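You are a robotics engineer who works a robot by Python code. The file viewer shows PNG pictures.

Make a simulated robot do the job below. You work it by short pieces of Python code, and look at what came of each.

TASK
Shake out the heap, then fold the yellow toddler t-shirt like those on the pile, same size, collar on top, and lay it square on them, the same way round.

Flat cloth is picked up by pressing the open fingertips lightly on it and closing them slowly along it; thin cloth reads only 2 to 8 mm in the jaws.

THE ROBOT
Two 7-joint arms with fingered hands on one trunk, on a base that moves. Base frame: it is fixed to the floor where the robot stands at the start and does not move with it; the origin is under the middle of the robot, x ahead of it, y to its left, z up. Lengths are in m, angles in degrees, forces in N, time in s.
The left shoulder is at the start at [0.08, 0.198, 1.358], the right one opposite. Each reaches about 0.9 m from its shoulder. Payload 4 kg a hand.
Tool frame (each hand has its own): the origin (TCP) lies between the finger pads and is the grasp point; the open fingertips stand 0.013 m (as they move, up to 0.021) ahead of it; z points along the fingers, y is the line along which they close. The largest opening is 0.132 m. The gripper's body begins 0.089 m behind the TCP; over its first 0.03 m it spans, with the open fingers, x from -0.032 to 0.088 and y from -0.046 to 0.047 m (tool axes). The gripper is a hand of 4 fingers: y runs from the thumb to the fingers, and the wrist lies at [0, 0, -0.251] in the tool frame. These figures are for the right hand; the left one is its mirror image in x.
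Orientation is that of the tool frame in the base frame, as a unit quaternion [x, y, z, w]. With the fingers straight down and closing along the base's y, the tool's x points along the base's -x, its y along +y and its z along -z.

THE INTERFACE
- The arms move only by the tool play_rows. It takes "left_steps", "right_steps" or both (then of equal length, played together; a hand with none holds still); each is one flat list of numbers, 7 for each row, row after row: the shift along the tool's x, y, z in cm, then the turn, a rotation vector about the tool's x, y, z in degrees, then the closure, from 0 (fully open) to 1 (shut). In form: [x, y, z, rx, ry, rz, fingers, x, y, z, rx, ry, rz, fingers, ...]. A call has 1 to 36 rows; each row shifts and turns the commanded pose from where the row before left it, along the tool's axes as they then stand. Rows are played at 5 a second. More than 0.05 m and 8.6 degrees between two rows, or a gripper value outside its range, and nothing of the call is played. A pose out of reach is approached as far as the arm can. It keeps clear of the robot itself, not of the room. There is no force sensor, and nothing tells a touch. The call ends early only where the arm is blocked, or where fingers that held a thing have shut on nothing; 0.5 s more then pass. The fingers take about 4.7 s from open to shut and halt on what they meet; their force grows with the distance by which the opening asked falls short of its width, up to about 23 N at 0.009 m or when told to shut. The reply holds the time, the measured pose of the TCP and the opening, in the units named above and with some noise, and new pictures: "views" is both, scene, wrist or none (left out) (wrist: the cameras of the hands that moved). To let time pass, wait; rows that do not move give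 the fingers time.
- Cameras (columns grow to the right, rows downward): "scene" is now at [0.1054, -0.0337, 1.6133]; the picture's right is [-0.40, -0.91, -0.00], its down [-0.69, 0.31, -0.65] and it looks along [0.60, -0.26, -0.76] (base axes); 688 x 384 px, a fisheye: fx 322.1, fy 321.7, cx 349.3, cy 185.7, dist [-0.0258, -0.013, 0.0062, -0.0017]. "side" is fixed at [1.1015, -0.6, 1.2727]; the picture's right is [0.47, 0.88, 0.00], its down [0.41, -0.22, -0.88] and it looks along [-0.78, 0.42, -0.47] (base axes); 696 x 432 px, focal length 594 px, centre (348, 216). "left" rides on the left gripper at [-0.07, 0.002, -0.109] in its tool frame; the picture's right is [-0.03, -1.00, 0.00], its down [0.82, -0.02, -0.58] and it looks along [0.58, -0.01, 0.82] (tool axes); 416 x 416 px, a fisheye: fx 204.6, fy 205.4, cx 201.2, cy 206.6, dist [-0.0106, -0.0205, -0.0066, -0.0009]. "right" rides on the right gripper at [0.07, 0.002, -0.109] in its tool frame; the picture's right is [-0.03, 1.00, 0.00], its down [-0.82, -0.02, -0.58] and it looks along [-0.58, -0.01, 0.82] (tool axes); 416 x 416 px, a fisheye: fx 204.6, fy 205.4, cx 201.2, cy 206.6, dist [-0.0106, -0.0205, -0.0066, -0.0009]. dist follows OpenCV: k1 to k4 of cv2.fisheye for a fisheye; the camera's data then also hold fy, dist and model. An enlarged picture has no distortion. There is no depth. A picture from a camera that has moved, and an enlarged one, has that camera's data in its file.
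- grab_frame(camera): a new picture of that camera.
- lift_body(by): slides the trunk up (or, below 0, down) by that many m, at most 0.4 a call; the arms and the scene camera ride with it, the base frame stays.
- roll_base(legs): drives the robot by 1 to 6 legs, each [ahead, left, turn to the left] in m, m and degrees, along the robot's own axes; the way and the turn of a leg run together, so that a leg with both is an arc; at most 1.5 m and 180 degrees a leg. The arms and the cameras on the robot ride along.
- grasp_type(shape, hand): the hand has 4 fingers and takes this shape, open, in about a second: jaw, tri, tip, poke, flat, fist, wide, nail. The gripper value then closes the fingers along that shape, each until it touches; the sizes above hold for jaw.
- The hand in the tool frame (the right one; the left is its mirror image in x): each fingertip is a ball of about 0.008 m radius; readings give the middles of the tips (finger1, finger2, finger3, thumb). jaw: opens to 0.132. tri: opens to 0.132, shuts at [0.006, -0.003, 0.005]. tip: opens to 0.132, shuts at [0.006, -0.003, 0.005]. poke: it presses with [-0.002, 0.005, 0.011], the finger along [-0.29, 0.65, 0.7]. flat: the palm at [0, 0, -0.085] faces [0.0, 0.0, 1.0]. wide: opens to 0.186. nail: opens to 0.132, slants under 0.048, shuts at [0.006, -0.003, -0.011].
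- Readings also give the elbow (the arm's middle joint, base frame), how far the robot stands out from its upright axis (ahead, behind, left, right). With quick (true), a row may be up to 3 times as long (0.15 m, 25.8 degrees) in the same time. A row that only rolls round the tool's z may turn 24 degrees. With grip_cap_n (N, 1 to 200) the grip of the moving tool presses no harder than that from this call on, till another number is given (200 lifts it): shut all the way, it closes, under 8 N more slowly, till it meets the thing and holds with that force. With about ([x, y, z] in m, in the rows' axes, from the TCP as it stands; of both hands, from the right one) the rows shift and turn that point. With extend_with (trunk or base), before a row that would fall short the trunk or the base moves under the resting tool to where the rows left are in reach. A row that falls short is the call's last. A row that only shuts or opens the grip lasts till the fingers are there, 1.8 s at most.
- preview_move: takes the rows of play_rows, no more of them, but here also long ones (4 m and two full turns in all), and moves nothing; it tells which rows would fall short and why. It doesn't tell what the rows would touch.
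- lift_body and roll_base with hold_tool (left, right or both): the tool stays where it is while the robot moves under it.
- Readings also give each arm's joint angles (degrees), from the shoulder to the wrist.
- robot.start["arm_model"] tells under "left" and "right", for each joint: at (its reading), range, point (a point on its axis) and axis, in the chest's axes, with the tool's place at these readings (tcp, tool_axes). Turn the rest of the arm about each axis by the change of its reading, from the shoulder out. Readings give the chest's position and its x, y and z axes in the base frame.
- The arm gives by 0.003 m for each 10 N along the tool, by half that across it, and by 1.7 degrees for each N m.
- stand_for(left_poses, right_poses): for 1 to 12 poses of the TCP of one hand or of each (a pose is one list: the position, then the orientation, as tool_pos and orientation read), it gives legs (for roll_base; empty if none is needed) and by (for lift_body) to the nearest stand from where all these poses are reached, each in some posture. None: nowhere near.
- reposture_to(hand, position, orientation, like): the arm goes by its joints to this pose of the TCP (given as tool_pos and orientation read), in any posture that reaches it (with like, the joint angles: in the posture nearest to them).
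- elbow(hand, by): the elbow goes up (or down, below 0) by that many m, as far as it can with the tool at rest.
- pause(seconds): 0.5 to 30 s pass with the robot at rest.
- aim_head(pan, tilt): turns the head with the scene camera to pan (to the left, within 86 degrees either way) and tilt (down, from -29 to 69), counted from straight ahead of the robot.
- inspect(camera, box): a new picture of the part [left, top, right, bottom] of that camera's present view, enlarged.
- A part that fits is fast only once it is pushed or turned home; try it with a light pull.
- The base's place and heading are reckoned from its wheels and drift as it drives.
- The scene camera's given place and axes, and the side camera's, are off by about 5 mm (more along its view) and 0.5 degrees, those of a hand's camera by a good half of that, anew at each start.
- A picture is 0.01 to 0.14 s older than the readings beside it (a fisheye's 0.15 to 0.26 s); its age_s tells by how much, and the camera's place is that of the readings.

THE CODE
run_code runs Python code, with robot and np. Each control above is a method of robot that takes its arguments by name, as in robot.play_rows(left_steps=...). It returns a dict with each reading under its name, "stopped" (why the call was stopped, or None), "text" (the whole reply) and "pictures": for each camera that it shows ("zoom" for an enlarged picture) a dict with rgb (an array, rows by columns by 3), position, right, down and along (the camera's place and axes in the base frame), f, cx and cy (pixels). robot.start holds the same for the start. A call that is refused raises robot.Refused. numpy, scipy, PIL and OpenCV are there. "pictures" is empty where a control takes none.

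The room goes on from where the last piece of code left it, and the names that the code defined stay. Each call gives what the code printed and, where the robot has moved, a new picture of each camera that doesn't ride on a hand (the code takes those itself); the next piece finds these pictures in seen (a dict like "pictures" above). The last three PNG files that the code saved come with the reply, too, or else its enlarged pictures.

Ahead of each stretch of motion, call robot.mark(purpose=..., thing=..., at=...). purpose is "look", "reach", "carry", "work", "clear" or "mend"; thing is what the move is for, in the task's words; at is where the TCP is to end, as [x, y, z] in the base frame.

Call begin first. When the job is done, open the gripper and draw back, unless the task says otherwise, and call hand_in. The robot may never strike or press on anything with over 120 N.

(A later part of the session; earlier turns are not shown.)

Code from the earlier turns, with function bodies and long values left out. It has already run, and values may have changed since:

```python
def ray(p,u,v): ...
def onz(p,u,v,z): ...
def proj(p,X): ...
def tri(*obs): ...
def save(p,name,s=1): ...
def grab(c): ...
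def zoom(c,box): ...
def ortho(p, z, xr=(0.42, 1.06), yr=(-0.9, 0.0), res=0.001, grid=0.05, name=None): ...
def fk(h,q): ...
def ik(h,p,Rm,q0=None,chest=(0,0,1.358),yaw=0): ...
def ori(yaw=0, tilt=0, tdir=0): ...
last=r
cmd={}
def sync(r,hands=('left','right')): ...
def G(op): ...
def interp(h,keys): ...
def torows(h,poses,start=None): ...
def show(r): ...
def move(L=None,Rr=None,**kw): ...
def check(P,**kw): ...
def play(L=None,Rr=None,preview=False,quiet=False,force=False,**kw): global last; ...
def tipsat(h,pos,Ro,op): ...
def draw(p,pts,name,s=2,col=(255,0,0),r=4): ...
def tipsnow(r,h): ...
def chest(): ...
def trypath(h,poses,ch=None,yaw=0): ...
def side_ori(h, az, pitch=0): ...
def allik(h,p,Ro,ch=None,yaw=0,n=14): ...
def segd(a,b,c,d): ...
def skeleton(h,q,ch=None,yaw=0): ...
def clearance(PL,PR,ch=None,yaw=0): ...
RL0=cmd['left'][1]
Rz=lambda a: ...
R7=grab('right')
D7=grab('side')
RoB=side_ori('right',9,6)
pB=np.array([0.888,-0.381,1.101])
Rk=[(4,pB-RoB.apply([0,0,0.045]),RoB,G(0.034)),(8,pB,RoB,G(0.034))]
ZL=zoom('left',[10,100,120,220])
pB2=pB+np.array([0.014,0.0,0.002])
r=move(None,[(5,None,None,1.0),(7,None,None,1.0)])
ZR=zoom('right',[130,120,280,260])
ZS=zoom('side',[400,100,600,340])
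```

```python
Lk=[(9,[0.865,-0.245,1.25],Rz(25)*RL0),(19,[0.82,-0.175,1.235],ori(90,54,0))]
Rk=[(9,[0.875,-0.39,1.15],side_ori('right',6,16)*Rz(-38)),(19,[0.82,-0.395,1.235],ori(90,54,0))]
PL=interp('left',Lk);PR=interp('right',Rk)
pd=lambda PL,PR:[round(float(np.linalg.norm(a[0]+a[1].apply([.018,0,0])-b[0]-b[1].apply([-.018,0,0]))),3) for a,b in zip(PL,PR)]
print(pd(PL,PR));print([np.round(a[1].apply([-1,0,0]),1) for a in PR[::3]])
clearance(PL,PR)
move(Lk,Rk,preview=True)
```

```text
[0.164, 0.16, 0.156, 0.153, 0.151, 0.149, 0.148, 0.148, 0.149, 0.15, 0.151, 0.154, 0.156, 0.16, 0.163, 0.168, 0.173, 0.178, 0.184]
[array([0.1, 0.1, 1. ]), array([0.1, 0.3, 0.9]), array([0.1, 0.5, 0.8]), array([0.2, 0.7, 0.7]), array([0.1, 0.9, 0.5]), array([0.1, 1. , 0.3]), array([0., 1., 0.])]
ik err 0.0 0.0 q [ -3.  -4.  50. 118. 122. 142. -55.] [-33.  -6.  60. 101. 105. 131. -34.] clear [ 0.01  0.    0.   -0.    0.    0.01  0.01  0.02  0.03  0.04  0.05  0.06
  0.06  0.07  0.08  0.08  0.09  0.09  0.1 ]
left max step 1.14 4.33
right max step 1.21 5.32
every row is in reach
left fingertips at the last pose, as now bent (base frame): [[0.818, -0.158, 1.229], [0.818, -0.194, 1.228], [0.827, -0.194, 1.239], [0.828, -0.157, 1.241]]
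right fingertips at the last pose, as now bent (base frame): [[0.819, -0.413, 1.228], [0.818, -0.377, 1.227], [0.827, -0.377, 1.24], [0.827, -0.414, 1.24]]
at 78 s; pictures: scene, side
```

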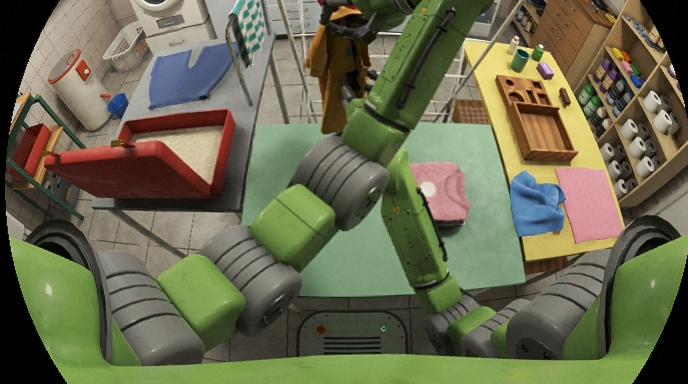

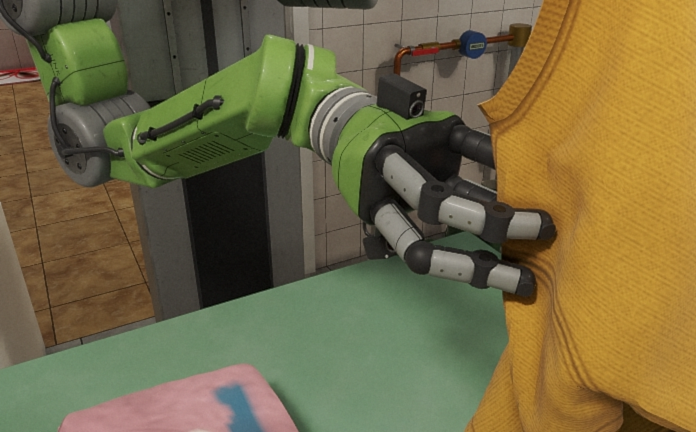

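```python
Lk=[(8,[0.87,-0.26,1.25],Rz(25)*RL0),(19,[0.82,-0.175,1.235],ori(90,54,0))]
Rk=[(3,[0.897,-0.384,1.103],RoB*Rz(-8)),(10,[0.875,-0.39,1.145],side_ori('right',6,16)*Rz(-40)),(19,[0.82,-0.395,1.235],ori(90,54,0))]
PL=interp('left',Lk);PR=interp('right',Rk);print(pd(PL,PR));clearance(PL,PR)
robot.mark(purpose='work',thing='spread the yellow t-shirt by its shoulders',at=[0.82,-0.395,1.235])
r=move(Lk,Rk)
L6=grab('left');R6=grab('right');save(L6,'a.png',2);save(R6,'b.png',2)
Z=zoom('scene',[230,20,430,220]);save(Z,'c.png')
```

```text
[0.167, 0.165, 0.164, 0.163, 0.16, 0.157, 0.154, 0.151, 0.15, 0.149, 0.15, 0.151, 0.153, 0.156, 0.16, 0.165, 0.17, 0.177, 0.184]
ik err 0.0 0.0 q [ -3.  -4.  50. 118. 122. 142. -55.] [-33.  -6.  60. 101. 105. 131. -34.] clear [0.02 0.02 0.02 0.02 0.02 0.02 0.03 0.04 0.04 0.04 0.05 0.06 0.06 0.07
 0.08 0.08 0.09 0.09 0.1 ]
t 83.0 stopped None
left [ 0.8203 -0.1749  1.2351] err [0.3 0.1 0.1] ang 0.2 open 0.0094 tip low z [1.2208 1.2194 1.2308 1.2325] q [-2.8, -4.8, 51.1, 117.5, 122.3, 141.7, -54.7] elbow [0.495, -0.17, 1.101]
right [ 0.8198 -0.3951  1.2344] err [-0.2 -0.1 -0.6] ang 0.3 open 0.0088 tip low z [1.2186 1.2181 1.2303 1.2309] q [-32.8, -5.1, 58.4, 102.6, 104.4, 132.7, -35.3] elbow [0.482, -0.4821, 1.119]
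chest [0.2855, -0.3608, 1.3581]
at 84 s; pictures: scene, side, a.png, b.png, c.png
```

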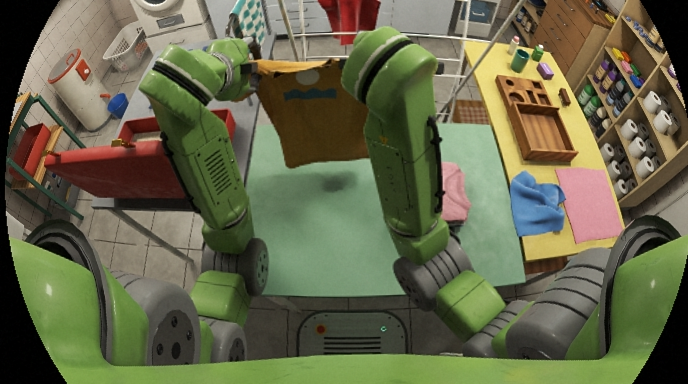

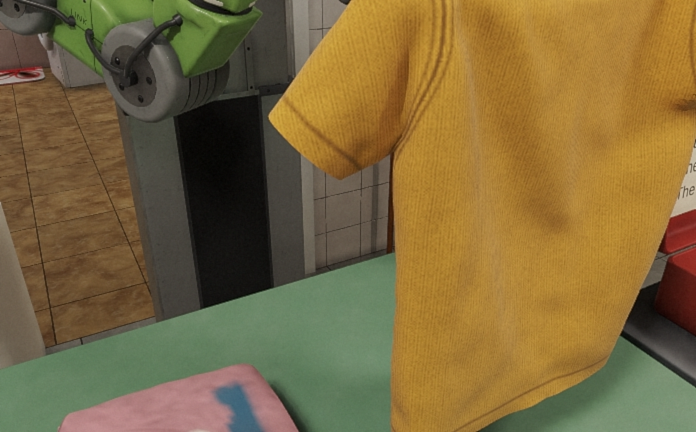

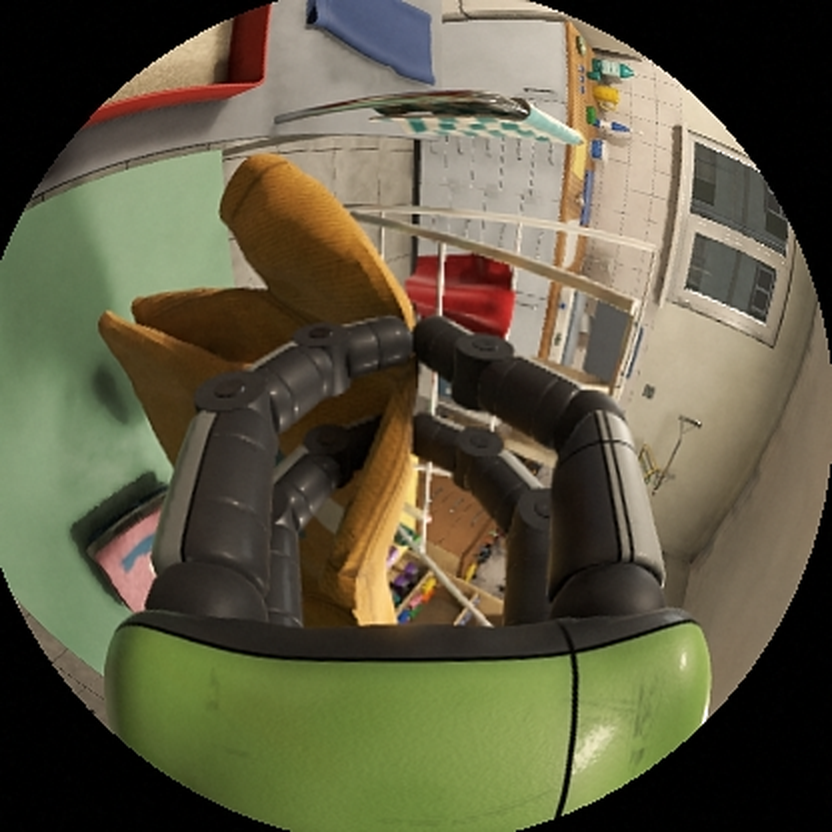

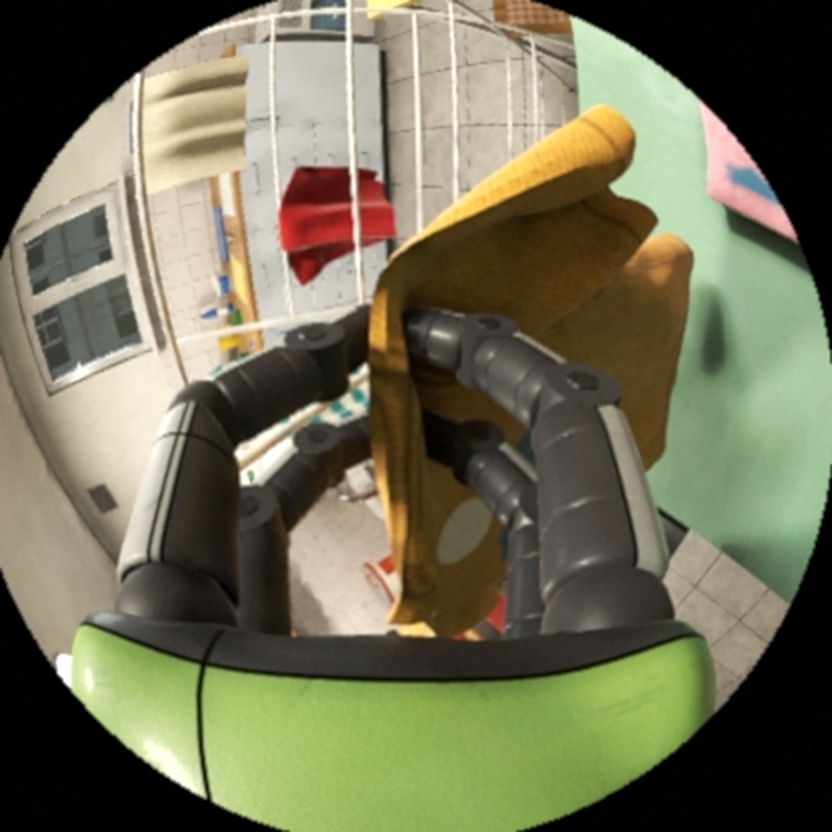

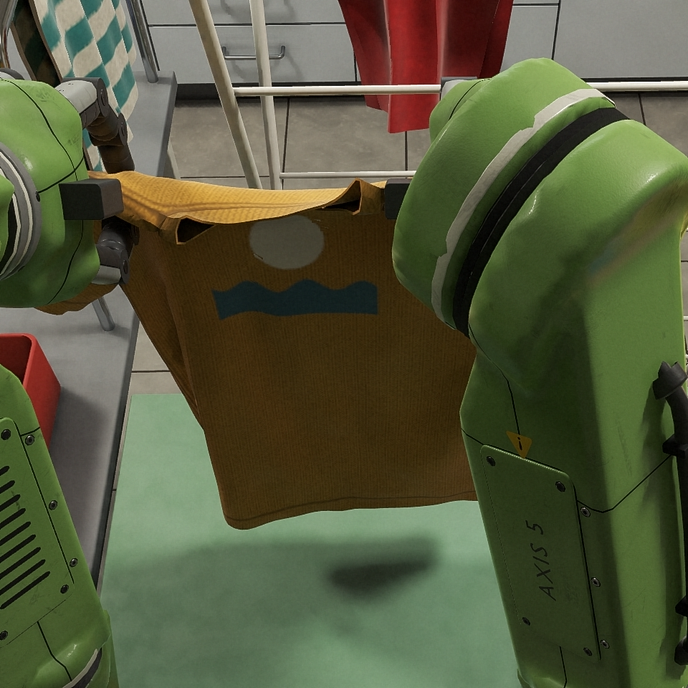

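```python
ZL=zoom('left',[35,110,150,240]);save(ZL,'a.png',2)
ZR=zoom('right',[250,70,370,240]);save(ZR,'b.png',2)
D6=grab('side');S6=grab('scene')
Z=zoom('scene',[235,45,385,185]);save(Z,'c.png',1.3)
```

```text
at 84 s; pictures: a.png, b.png, c.png
```

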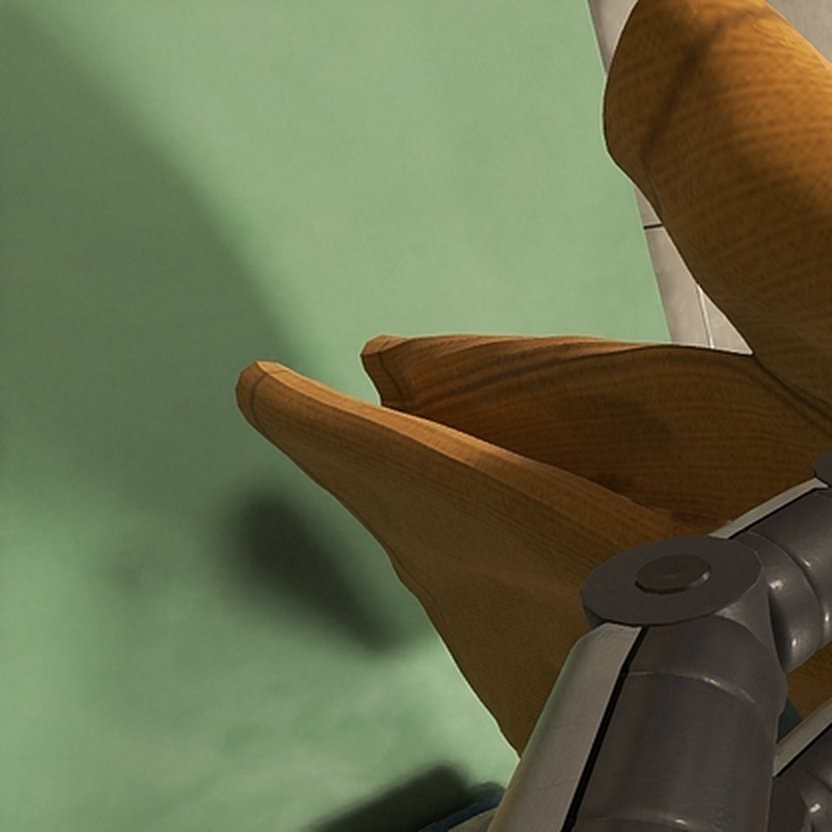

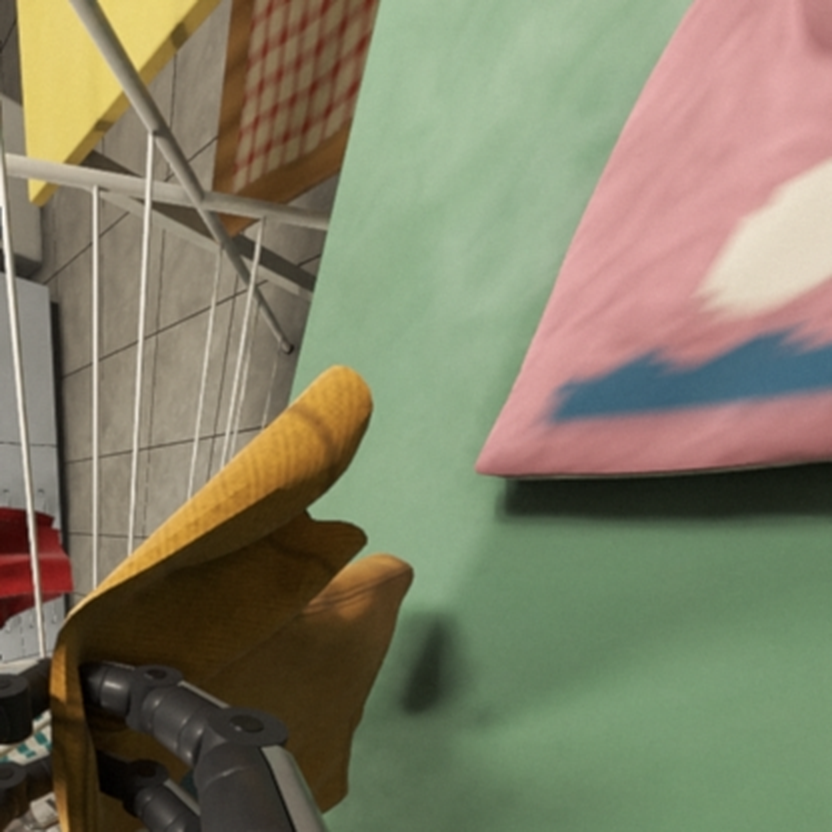

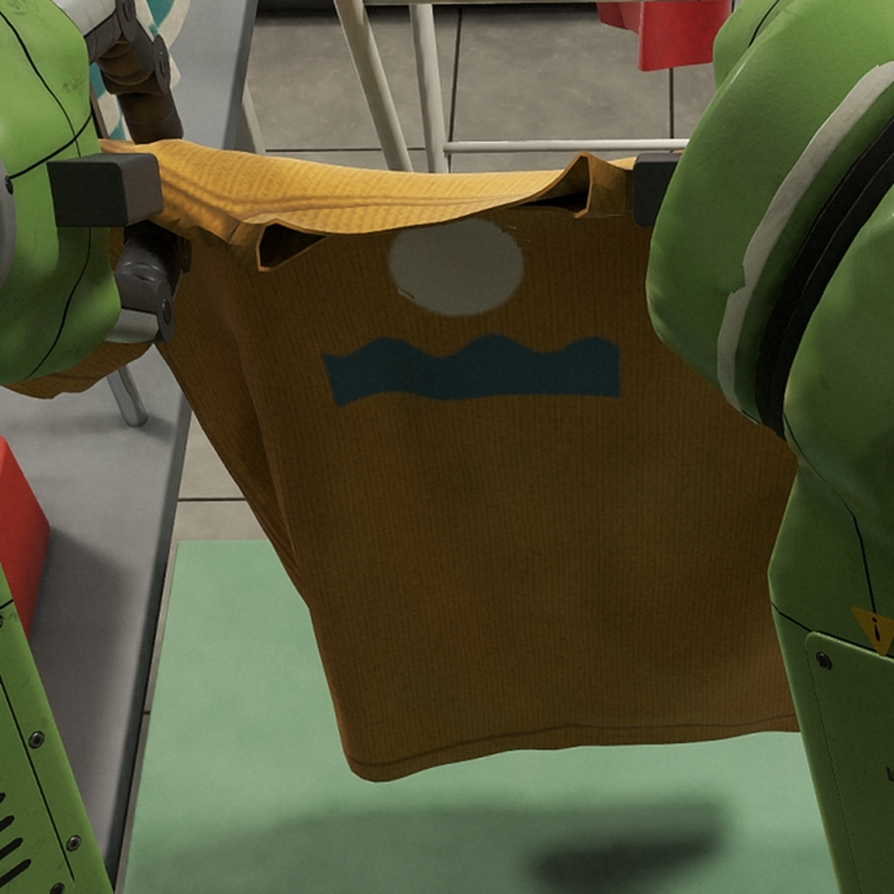

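```python
print('front lobe A',tri((ZL,245/2,385/2),(Z,372/1.3,778/1.3)))
print('back lobe A',tri((ZL,365/2,350/2),(D6,606,362)))
print('front lobe B',tri((ZR,408/2,572/2),(D6,393,428)),'back',tri((ZR,363/2,540/2),(D6,393,428)))
print('cuff top B',tri((ZR,340/2,370/2),(D6,269,118)))
print('neck A',tri((L6,345/2,585/2),(Z,260/1.3,245/1.3)),'neck B',tri((R6,398/2,620/2),(Z,588/1.3,185/1.3)))
print(tipsnow(last,'left'),tipsnow(last,'right'))
ZL=zoom('left',[150,150,260,330]);save(ZL,'a.png',2)
```

```text
front lobe A (array([ 0.7986, -0.2095,  0.9028]), [0.0011433083108289513, 0.0011433083108288876])
back lobe A (array([ 0.8421, -0.2018,  0.9017]), [0.006691346531224528, 0.006691346531224589])
front lobe B (array([ 0.8263, -0.4134,  0.9093]), [0.0005646598172335858, 0.0005646598172335551]) back (array([ 0.8535, -0.4343,  0.9458]), [0.002599081607404576, 0.0025990816074045963])
cuff top B (array([ 0.7969, -0.4894,  1.1644]), [0.0018555158918580309, 0.0018555158918579302])
neck A (array([ 0.7818, -0.2335,  1.2377]), [0.0005840667671868435, 0.0005840667671867709]) neck B (array([ 0.7836, -0.3314,  1.2609]), [0.002895890834149476, 0.002895890834149515])
[[ 0.818  -0.1562  1.2288]
 [ 0.8183 -0.1933  1.2274]
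 [ 0.8272 -0.1923  1.2388]
 [ 0.8278 -0.1557  1.2405]] [[ 0.8184 -0.413   1.2266]
 [ 0.8173 -0.3763  1.2261]
 [ 0.8267 -0.3778  1.2383]
 [ 0.8273 -0.4137  1.2389]]
at 84 s; pictures: a.png
```

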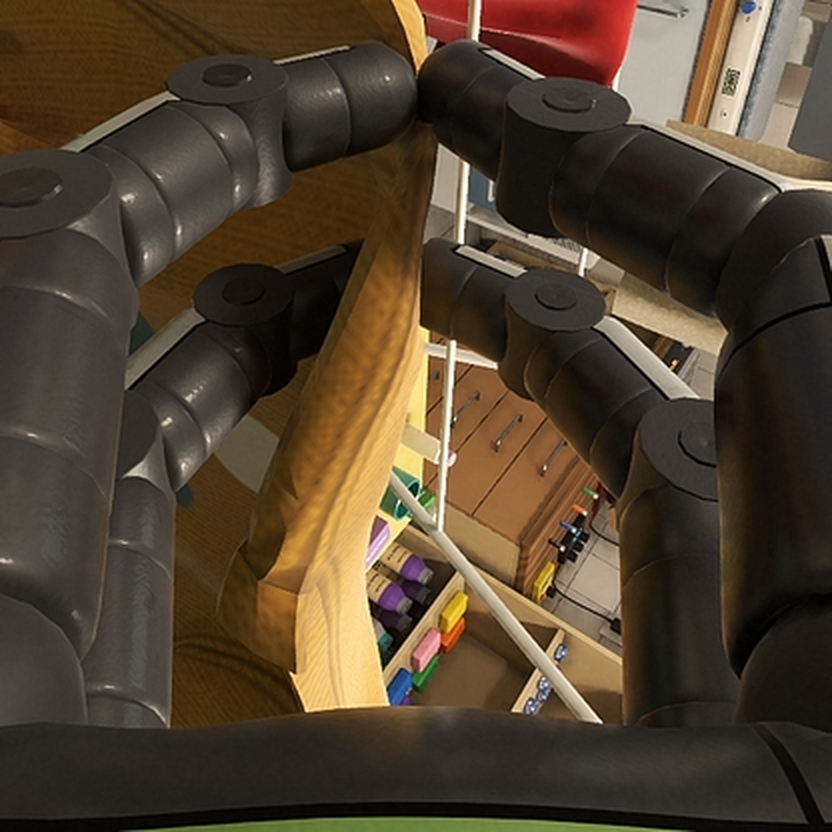

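```python
yc=-0.268;hw=0.113
def both(x,z,tilt,g=1.0,yc=yc,hw=hw):
    return (np.array([x,yc+hw,z]),ori(90,tilt,0),g),(np.array([x,yc-hw,z]),ori(90,tilt,0),g)
seq=[both(0.83,1.26,56,yc=-0.277,hw=0.1115),both(0.845,1.29,58),both(0.845,1.29,58)]
for i in range(3):
    seq+=[both(0.825,1.205,54),both(0.825,1.205,54),both(0.85,1.29,58),both(0.85,1.29,58)]
seq[-1]=seq[-2]=both(0.86,1.26,56)
PL=[s[0] for s in seq];PR=[s[1] for s in seq]
robot.mark(purpose='work',thing='shake out the yellow t-shirt',at=[0.86,yc-hw,1.26])
r=play(PL,PR,quick=True)
L6=grab('left');R6=grab('right');save(L6,'a.png',2);save(R6,'b.png',2)
Z=zoom('scene',[230,20,430,220]);save(Z,'c.png')
```

```text
t 88.2 stopped None
left [ 0.8624 -0.1548  1.2596] err [ 2.4  0.2 -0.4] ang 0.3 open 0.0092 tip low z [1.246  1.2439 1.2555 1.2572] q [1.5, 4.6, 48.5, 110.7, 128.7, 138.0, -53.1] elbow [0.532, -0.159, 1.119]
right [ 0.8625 -0.3808  1.2593] err [ 2.5  0.2 -0.7] ang 0.2 open 0.0088 tip low z [1.2435 1.2429 1.2555 1.2561] q [-31.6, 4.8, 55.3, 95.1, 108.0, 127.6, -32.4] elbow [0.515, -0.466, 1.138]
chest [0.2855, -0.3606, 1.3581]
at 89 s; pictures: scene, side, a.png, b.png, c.png
```

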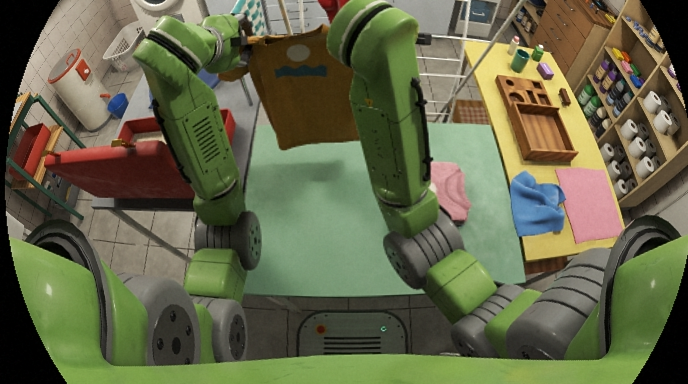

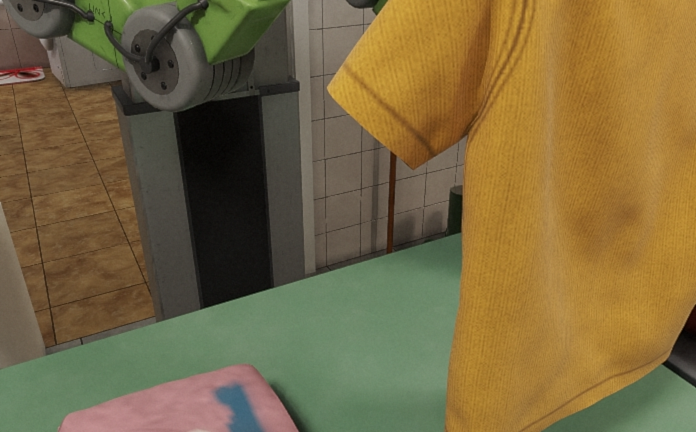

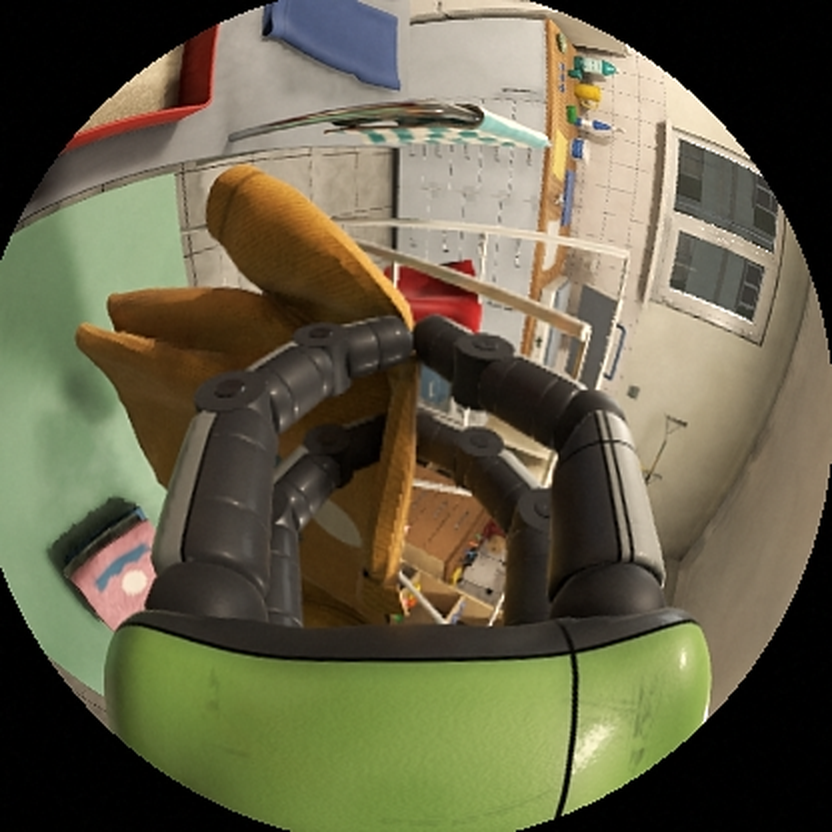

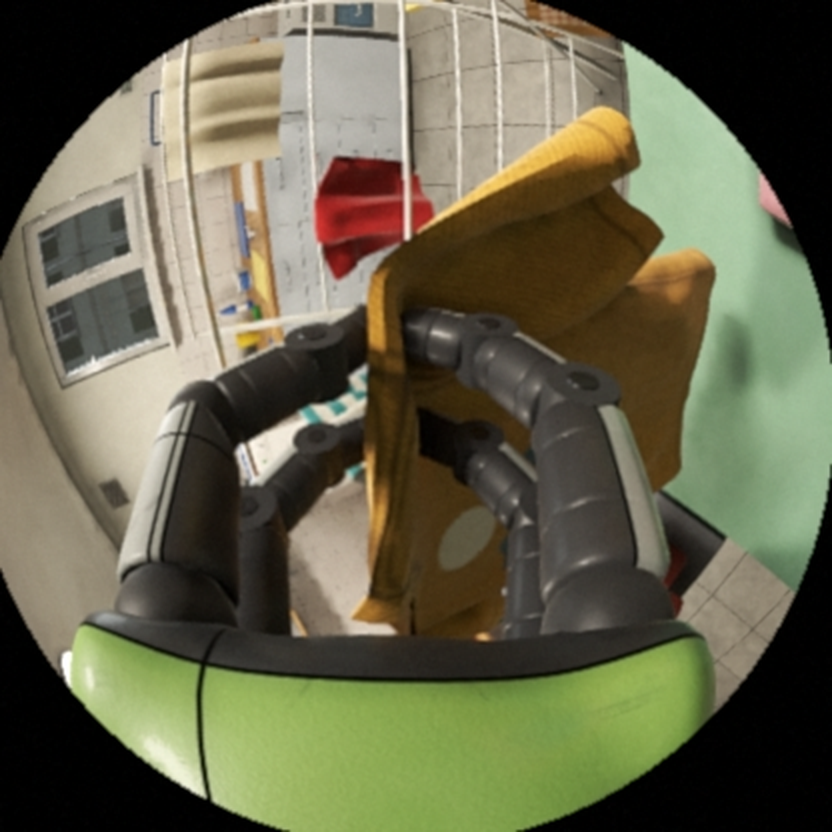

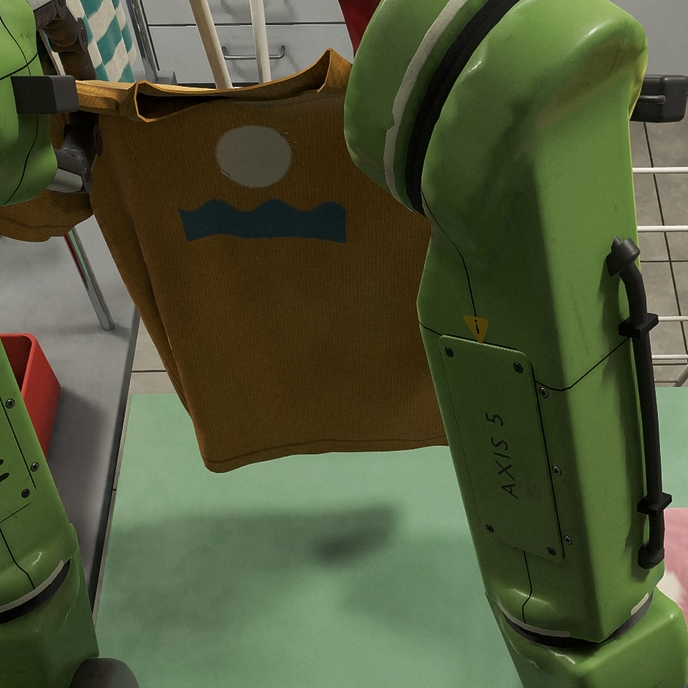

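```python
way=[(6,0.955,1.225,52),(9,0.955,1.18,49),(13,0.885,1.115,43),(24,0.66,0.915,24),(29,0.595,0.86,17),(32,0.578,0.845,15)]
Lk=[(n,*both(x,z,t)[0]) for n,x,z,t in way];Rk=[(n,*both(x,z,t)[1]) for n,x,z,t in way]
clearance(interp('left',Lk),interp('right',Rk))
robot.mark(purpose='carry',thing='lay the yellow t-shirt flat, print down',at=[0.578,yc-hw,0.845])
r=move(Lk,Rk)
L6=grab('left');R6=grab('right');save(L6,'a.png',2);save(R6,'b.png',2)
Z=zoom('scene',[230,110,430,310]);save(Z,'c.png')
```

```text
ik err 0.0 0.0 q [  3. -41.  12. 129. 148. 104. -35.] [-50. -32.  25. 112. 130. 117.   9.] clear [0.11 0.11 0.11 0.11 0.11 0.11 0.11 0.11 0.11 0.11 0.11 0.11 0.11 0.11
 0.11 0.11 0.11 0.11 0.11 0.11 0.11 0.11 0.11 0.11 0.11 0.11 0.11 0.11
 0.11 0.11 0.11 0.11]
t 96.7 stopped None
left [ 0.5782 -0.1547  0.8459] err [0.2 0.3 0.9] ang 0.2 open 0.0092 tip low z [0.8342 0.8332 0.8365 0.8373] q [3.4, -41.4, 13.8, 128.4, 148.5, 103.5, -35.6] elbow [0.206, -0.173, 1.067]
right [ 0.5788 -0.3809  0.8449] err [ 0.8  0.1 -0.1] ang 0.0 open 0.009 tip low z [0.8318 0.832  0.8356 0.8358] q [-49.7, -31.7, 25.3, 111.3, 129.6, 116.7, 8.7] elbow [0.317, -0.613, 1.044]
chest [0.2835, -0.3611, 1.3581]
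at 98 s; pictures: scene, side, a.png, b.png, c.png
```

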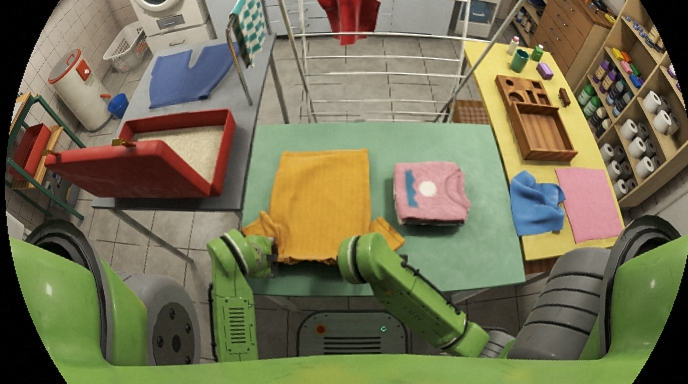

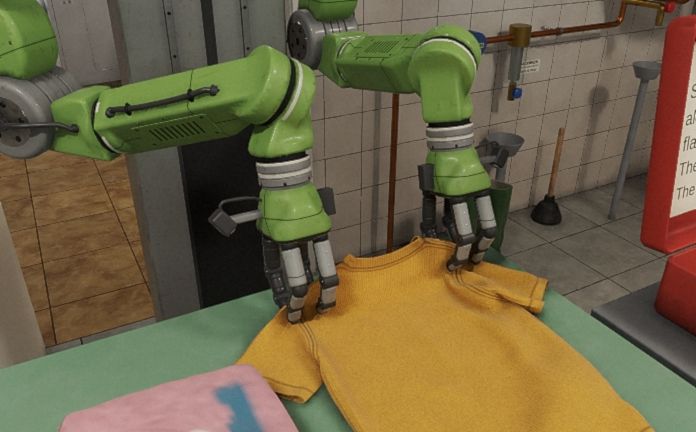

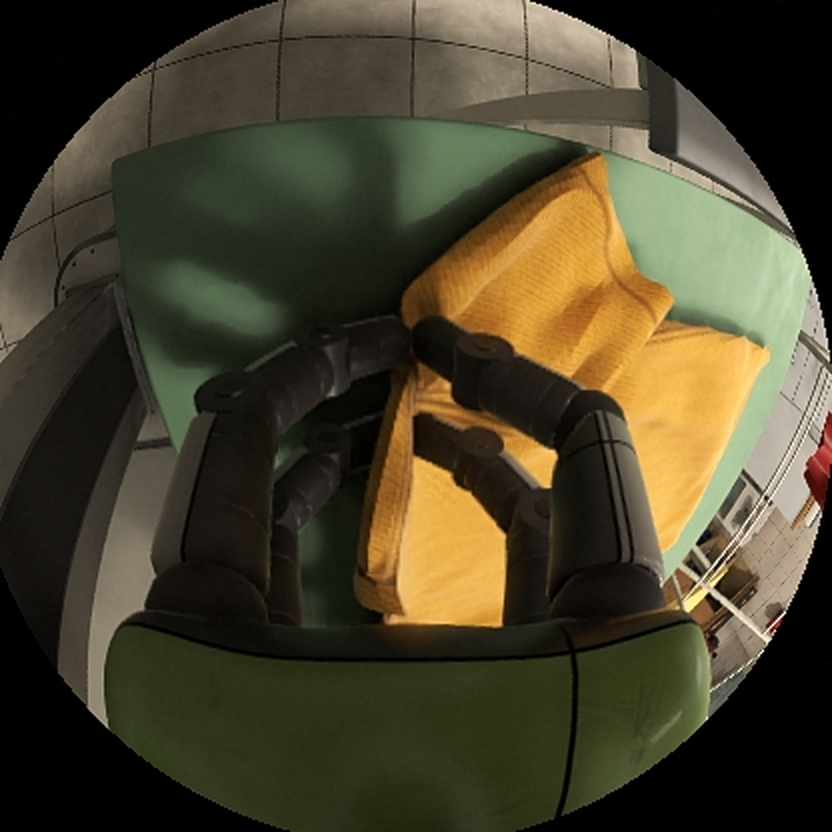

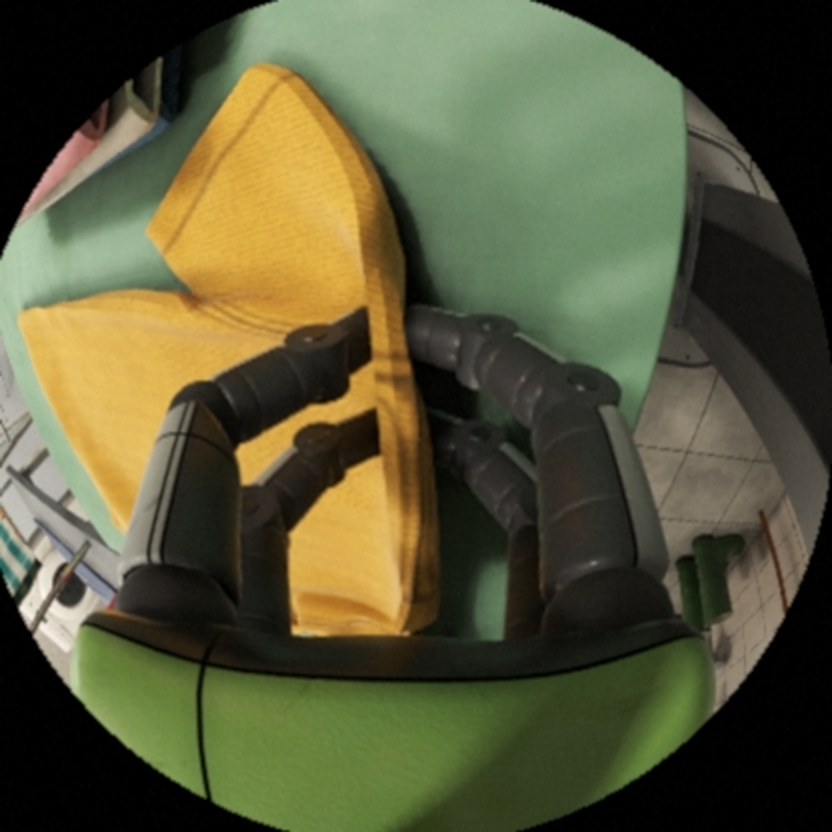

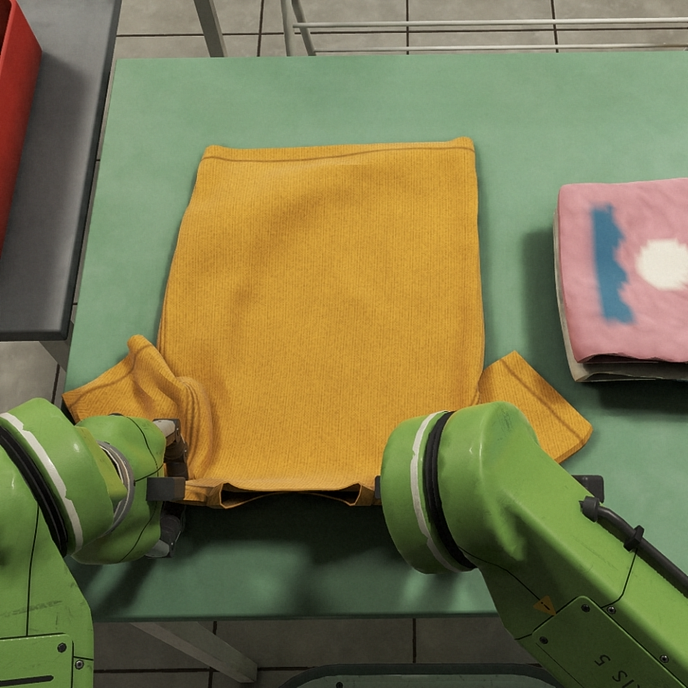

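```python
robot.mark(purpose='clear',thing='let go of the shoulders of the yellow t-shirt',at=[0.535,-0.39,0.91])
g=G(0.04)
Lk=[(4,[0.575,-0.155,0.847],ori(90,13),G(0.022)),(8,[0.555,-0.155,0.851],ori(90,10),g),(11,[0.532,-0.153,0.868],ori(90,6),g),(14,[0.535,-0.145,0.915],ori(90,0),g)]
Rk=[(4,[0.575,-0.381,0.847],ori(90,13),G(0.022)),(8,[0.555,-0.381,0.851],ori(90,10),g),(11,[0.532,-0.385,0.868],ori(90,6),g),(14,[0.535,-0.41,0.915],ori(90,0),g)]
r=move(Lk,Rk)
ZT=0.824
Z=zoom('scene',[230,120,430,300]);save(Z,'a.png',1.3)
ortho(Z,ZT+0.004,xr=(0.47,0.97),yr=(-0.53,-0.03),res=0.0005,grid=0.02,name='b.png')
```

```text
t 101.0 stopped None
left [ 0.5354 -0.1452  0.9159] err [ 0.4 -0.2  0.9] ang 0.2 open 0.039 tip low z [0.9029 0.9018 0.9026 0.903 ] q [6.1, -48.0, 37.7, 125.0, 115.9, 152.7, -70.3] elbow [0.244, -0.177, 1.073]
right [ 0.5356 -0.4091  0.9154] err [0.6 0.9 0.4] ang 0.4 open 0.0398 tip low z [0.9026 0.9032 0.9023 0.9021] q [-40.5, -44.0, 49.7, 109.0, 116.4, 152.6, -23.3] elbow [0.314, -0.601, 1.073]
chest [0.2834, -0.3613, 1.3568]
at 101 s; pictures: scene, side, a.png, b.png
```

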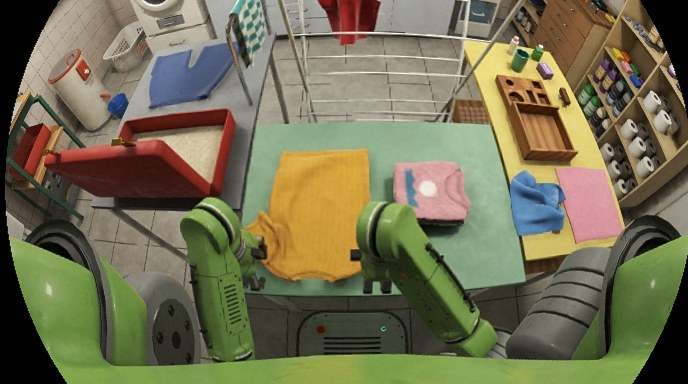

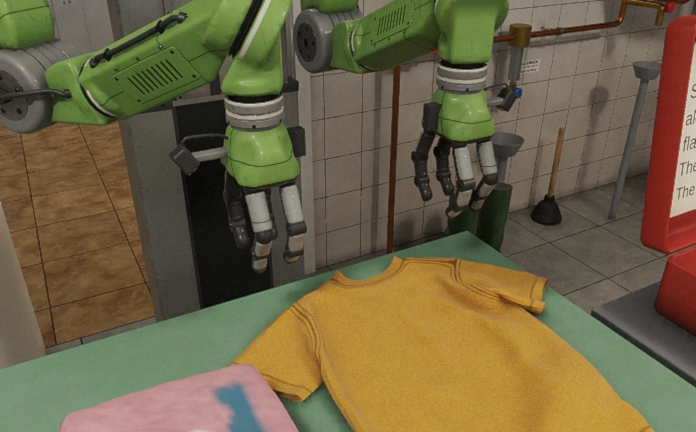

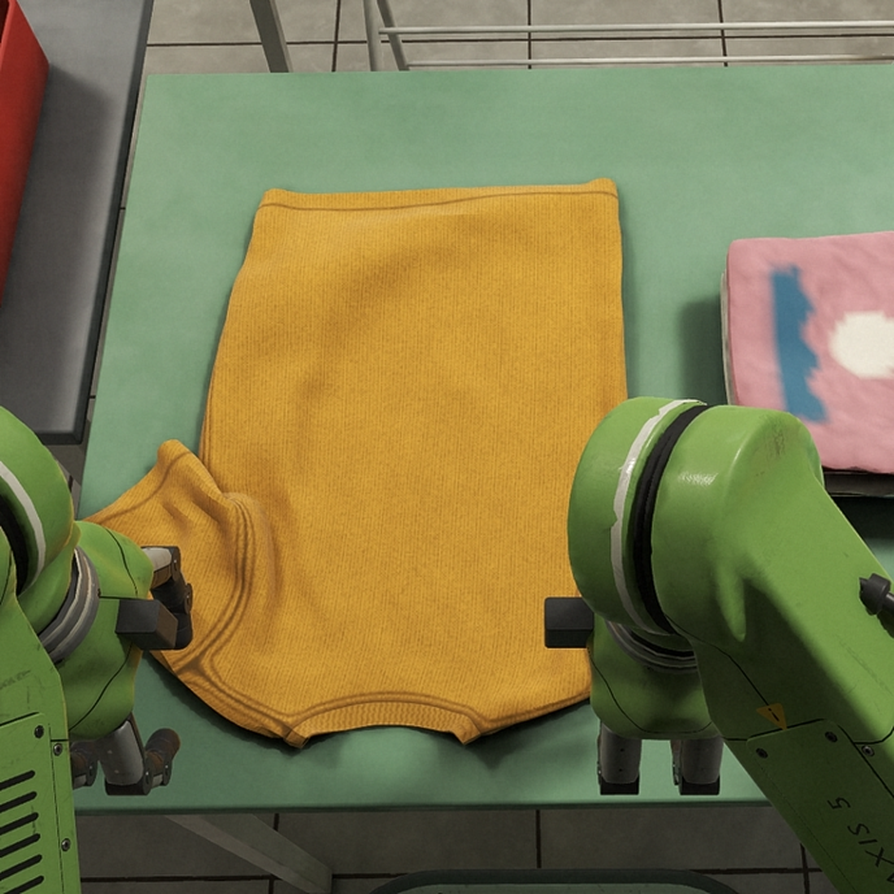

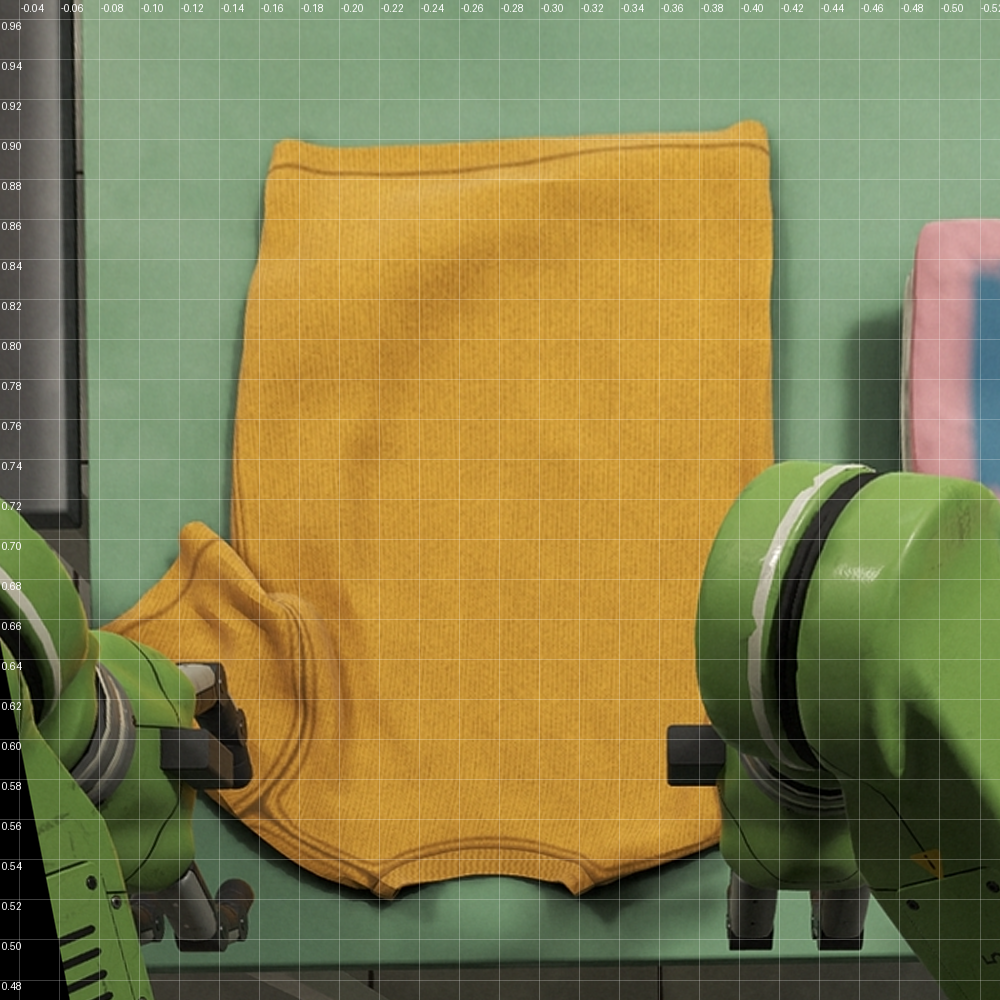

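```python
L8=grab('left');R8=grab('right');D8=grab('side');S8=grab('scene');Z8=Z
ortho(L8,ZT+0.004,xr=(0.47,0.97),yr=(-0.53,-0.03),res=0.0005,grid=0.02,name='a.png')
ortho(R8,ZT+0.004,xr=(0.47,0.97),yr=(-0.53,-0.03),res=0.0005,grid=0.02,name='b.png')
ortho(D8,ZT+0.004,xr=(0.47,0.97),yr=(-0.53,-0.03),res=0.0005,grid=0.02,name='c.png')
```

```text
at 101 s; pictures: a.png, b.png, c.png
```

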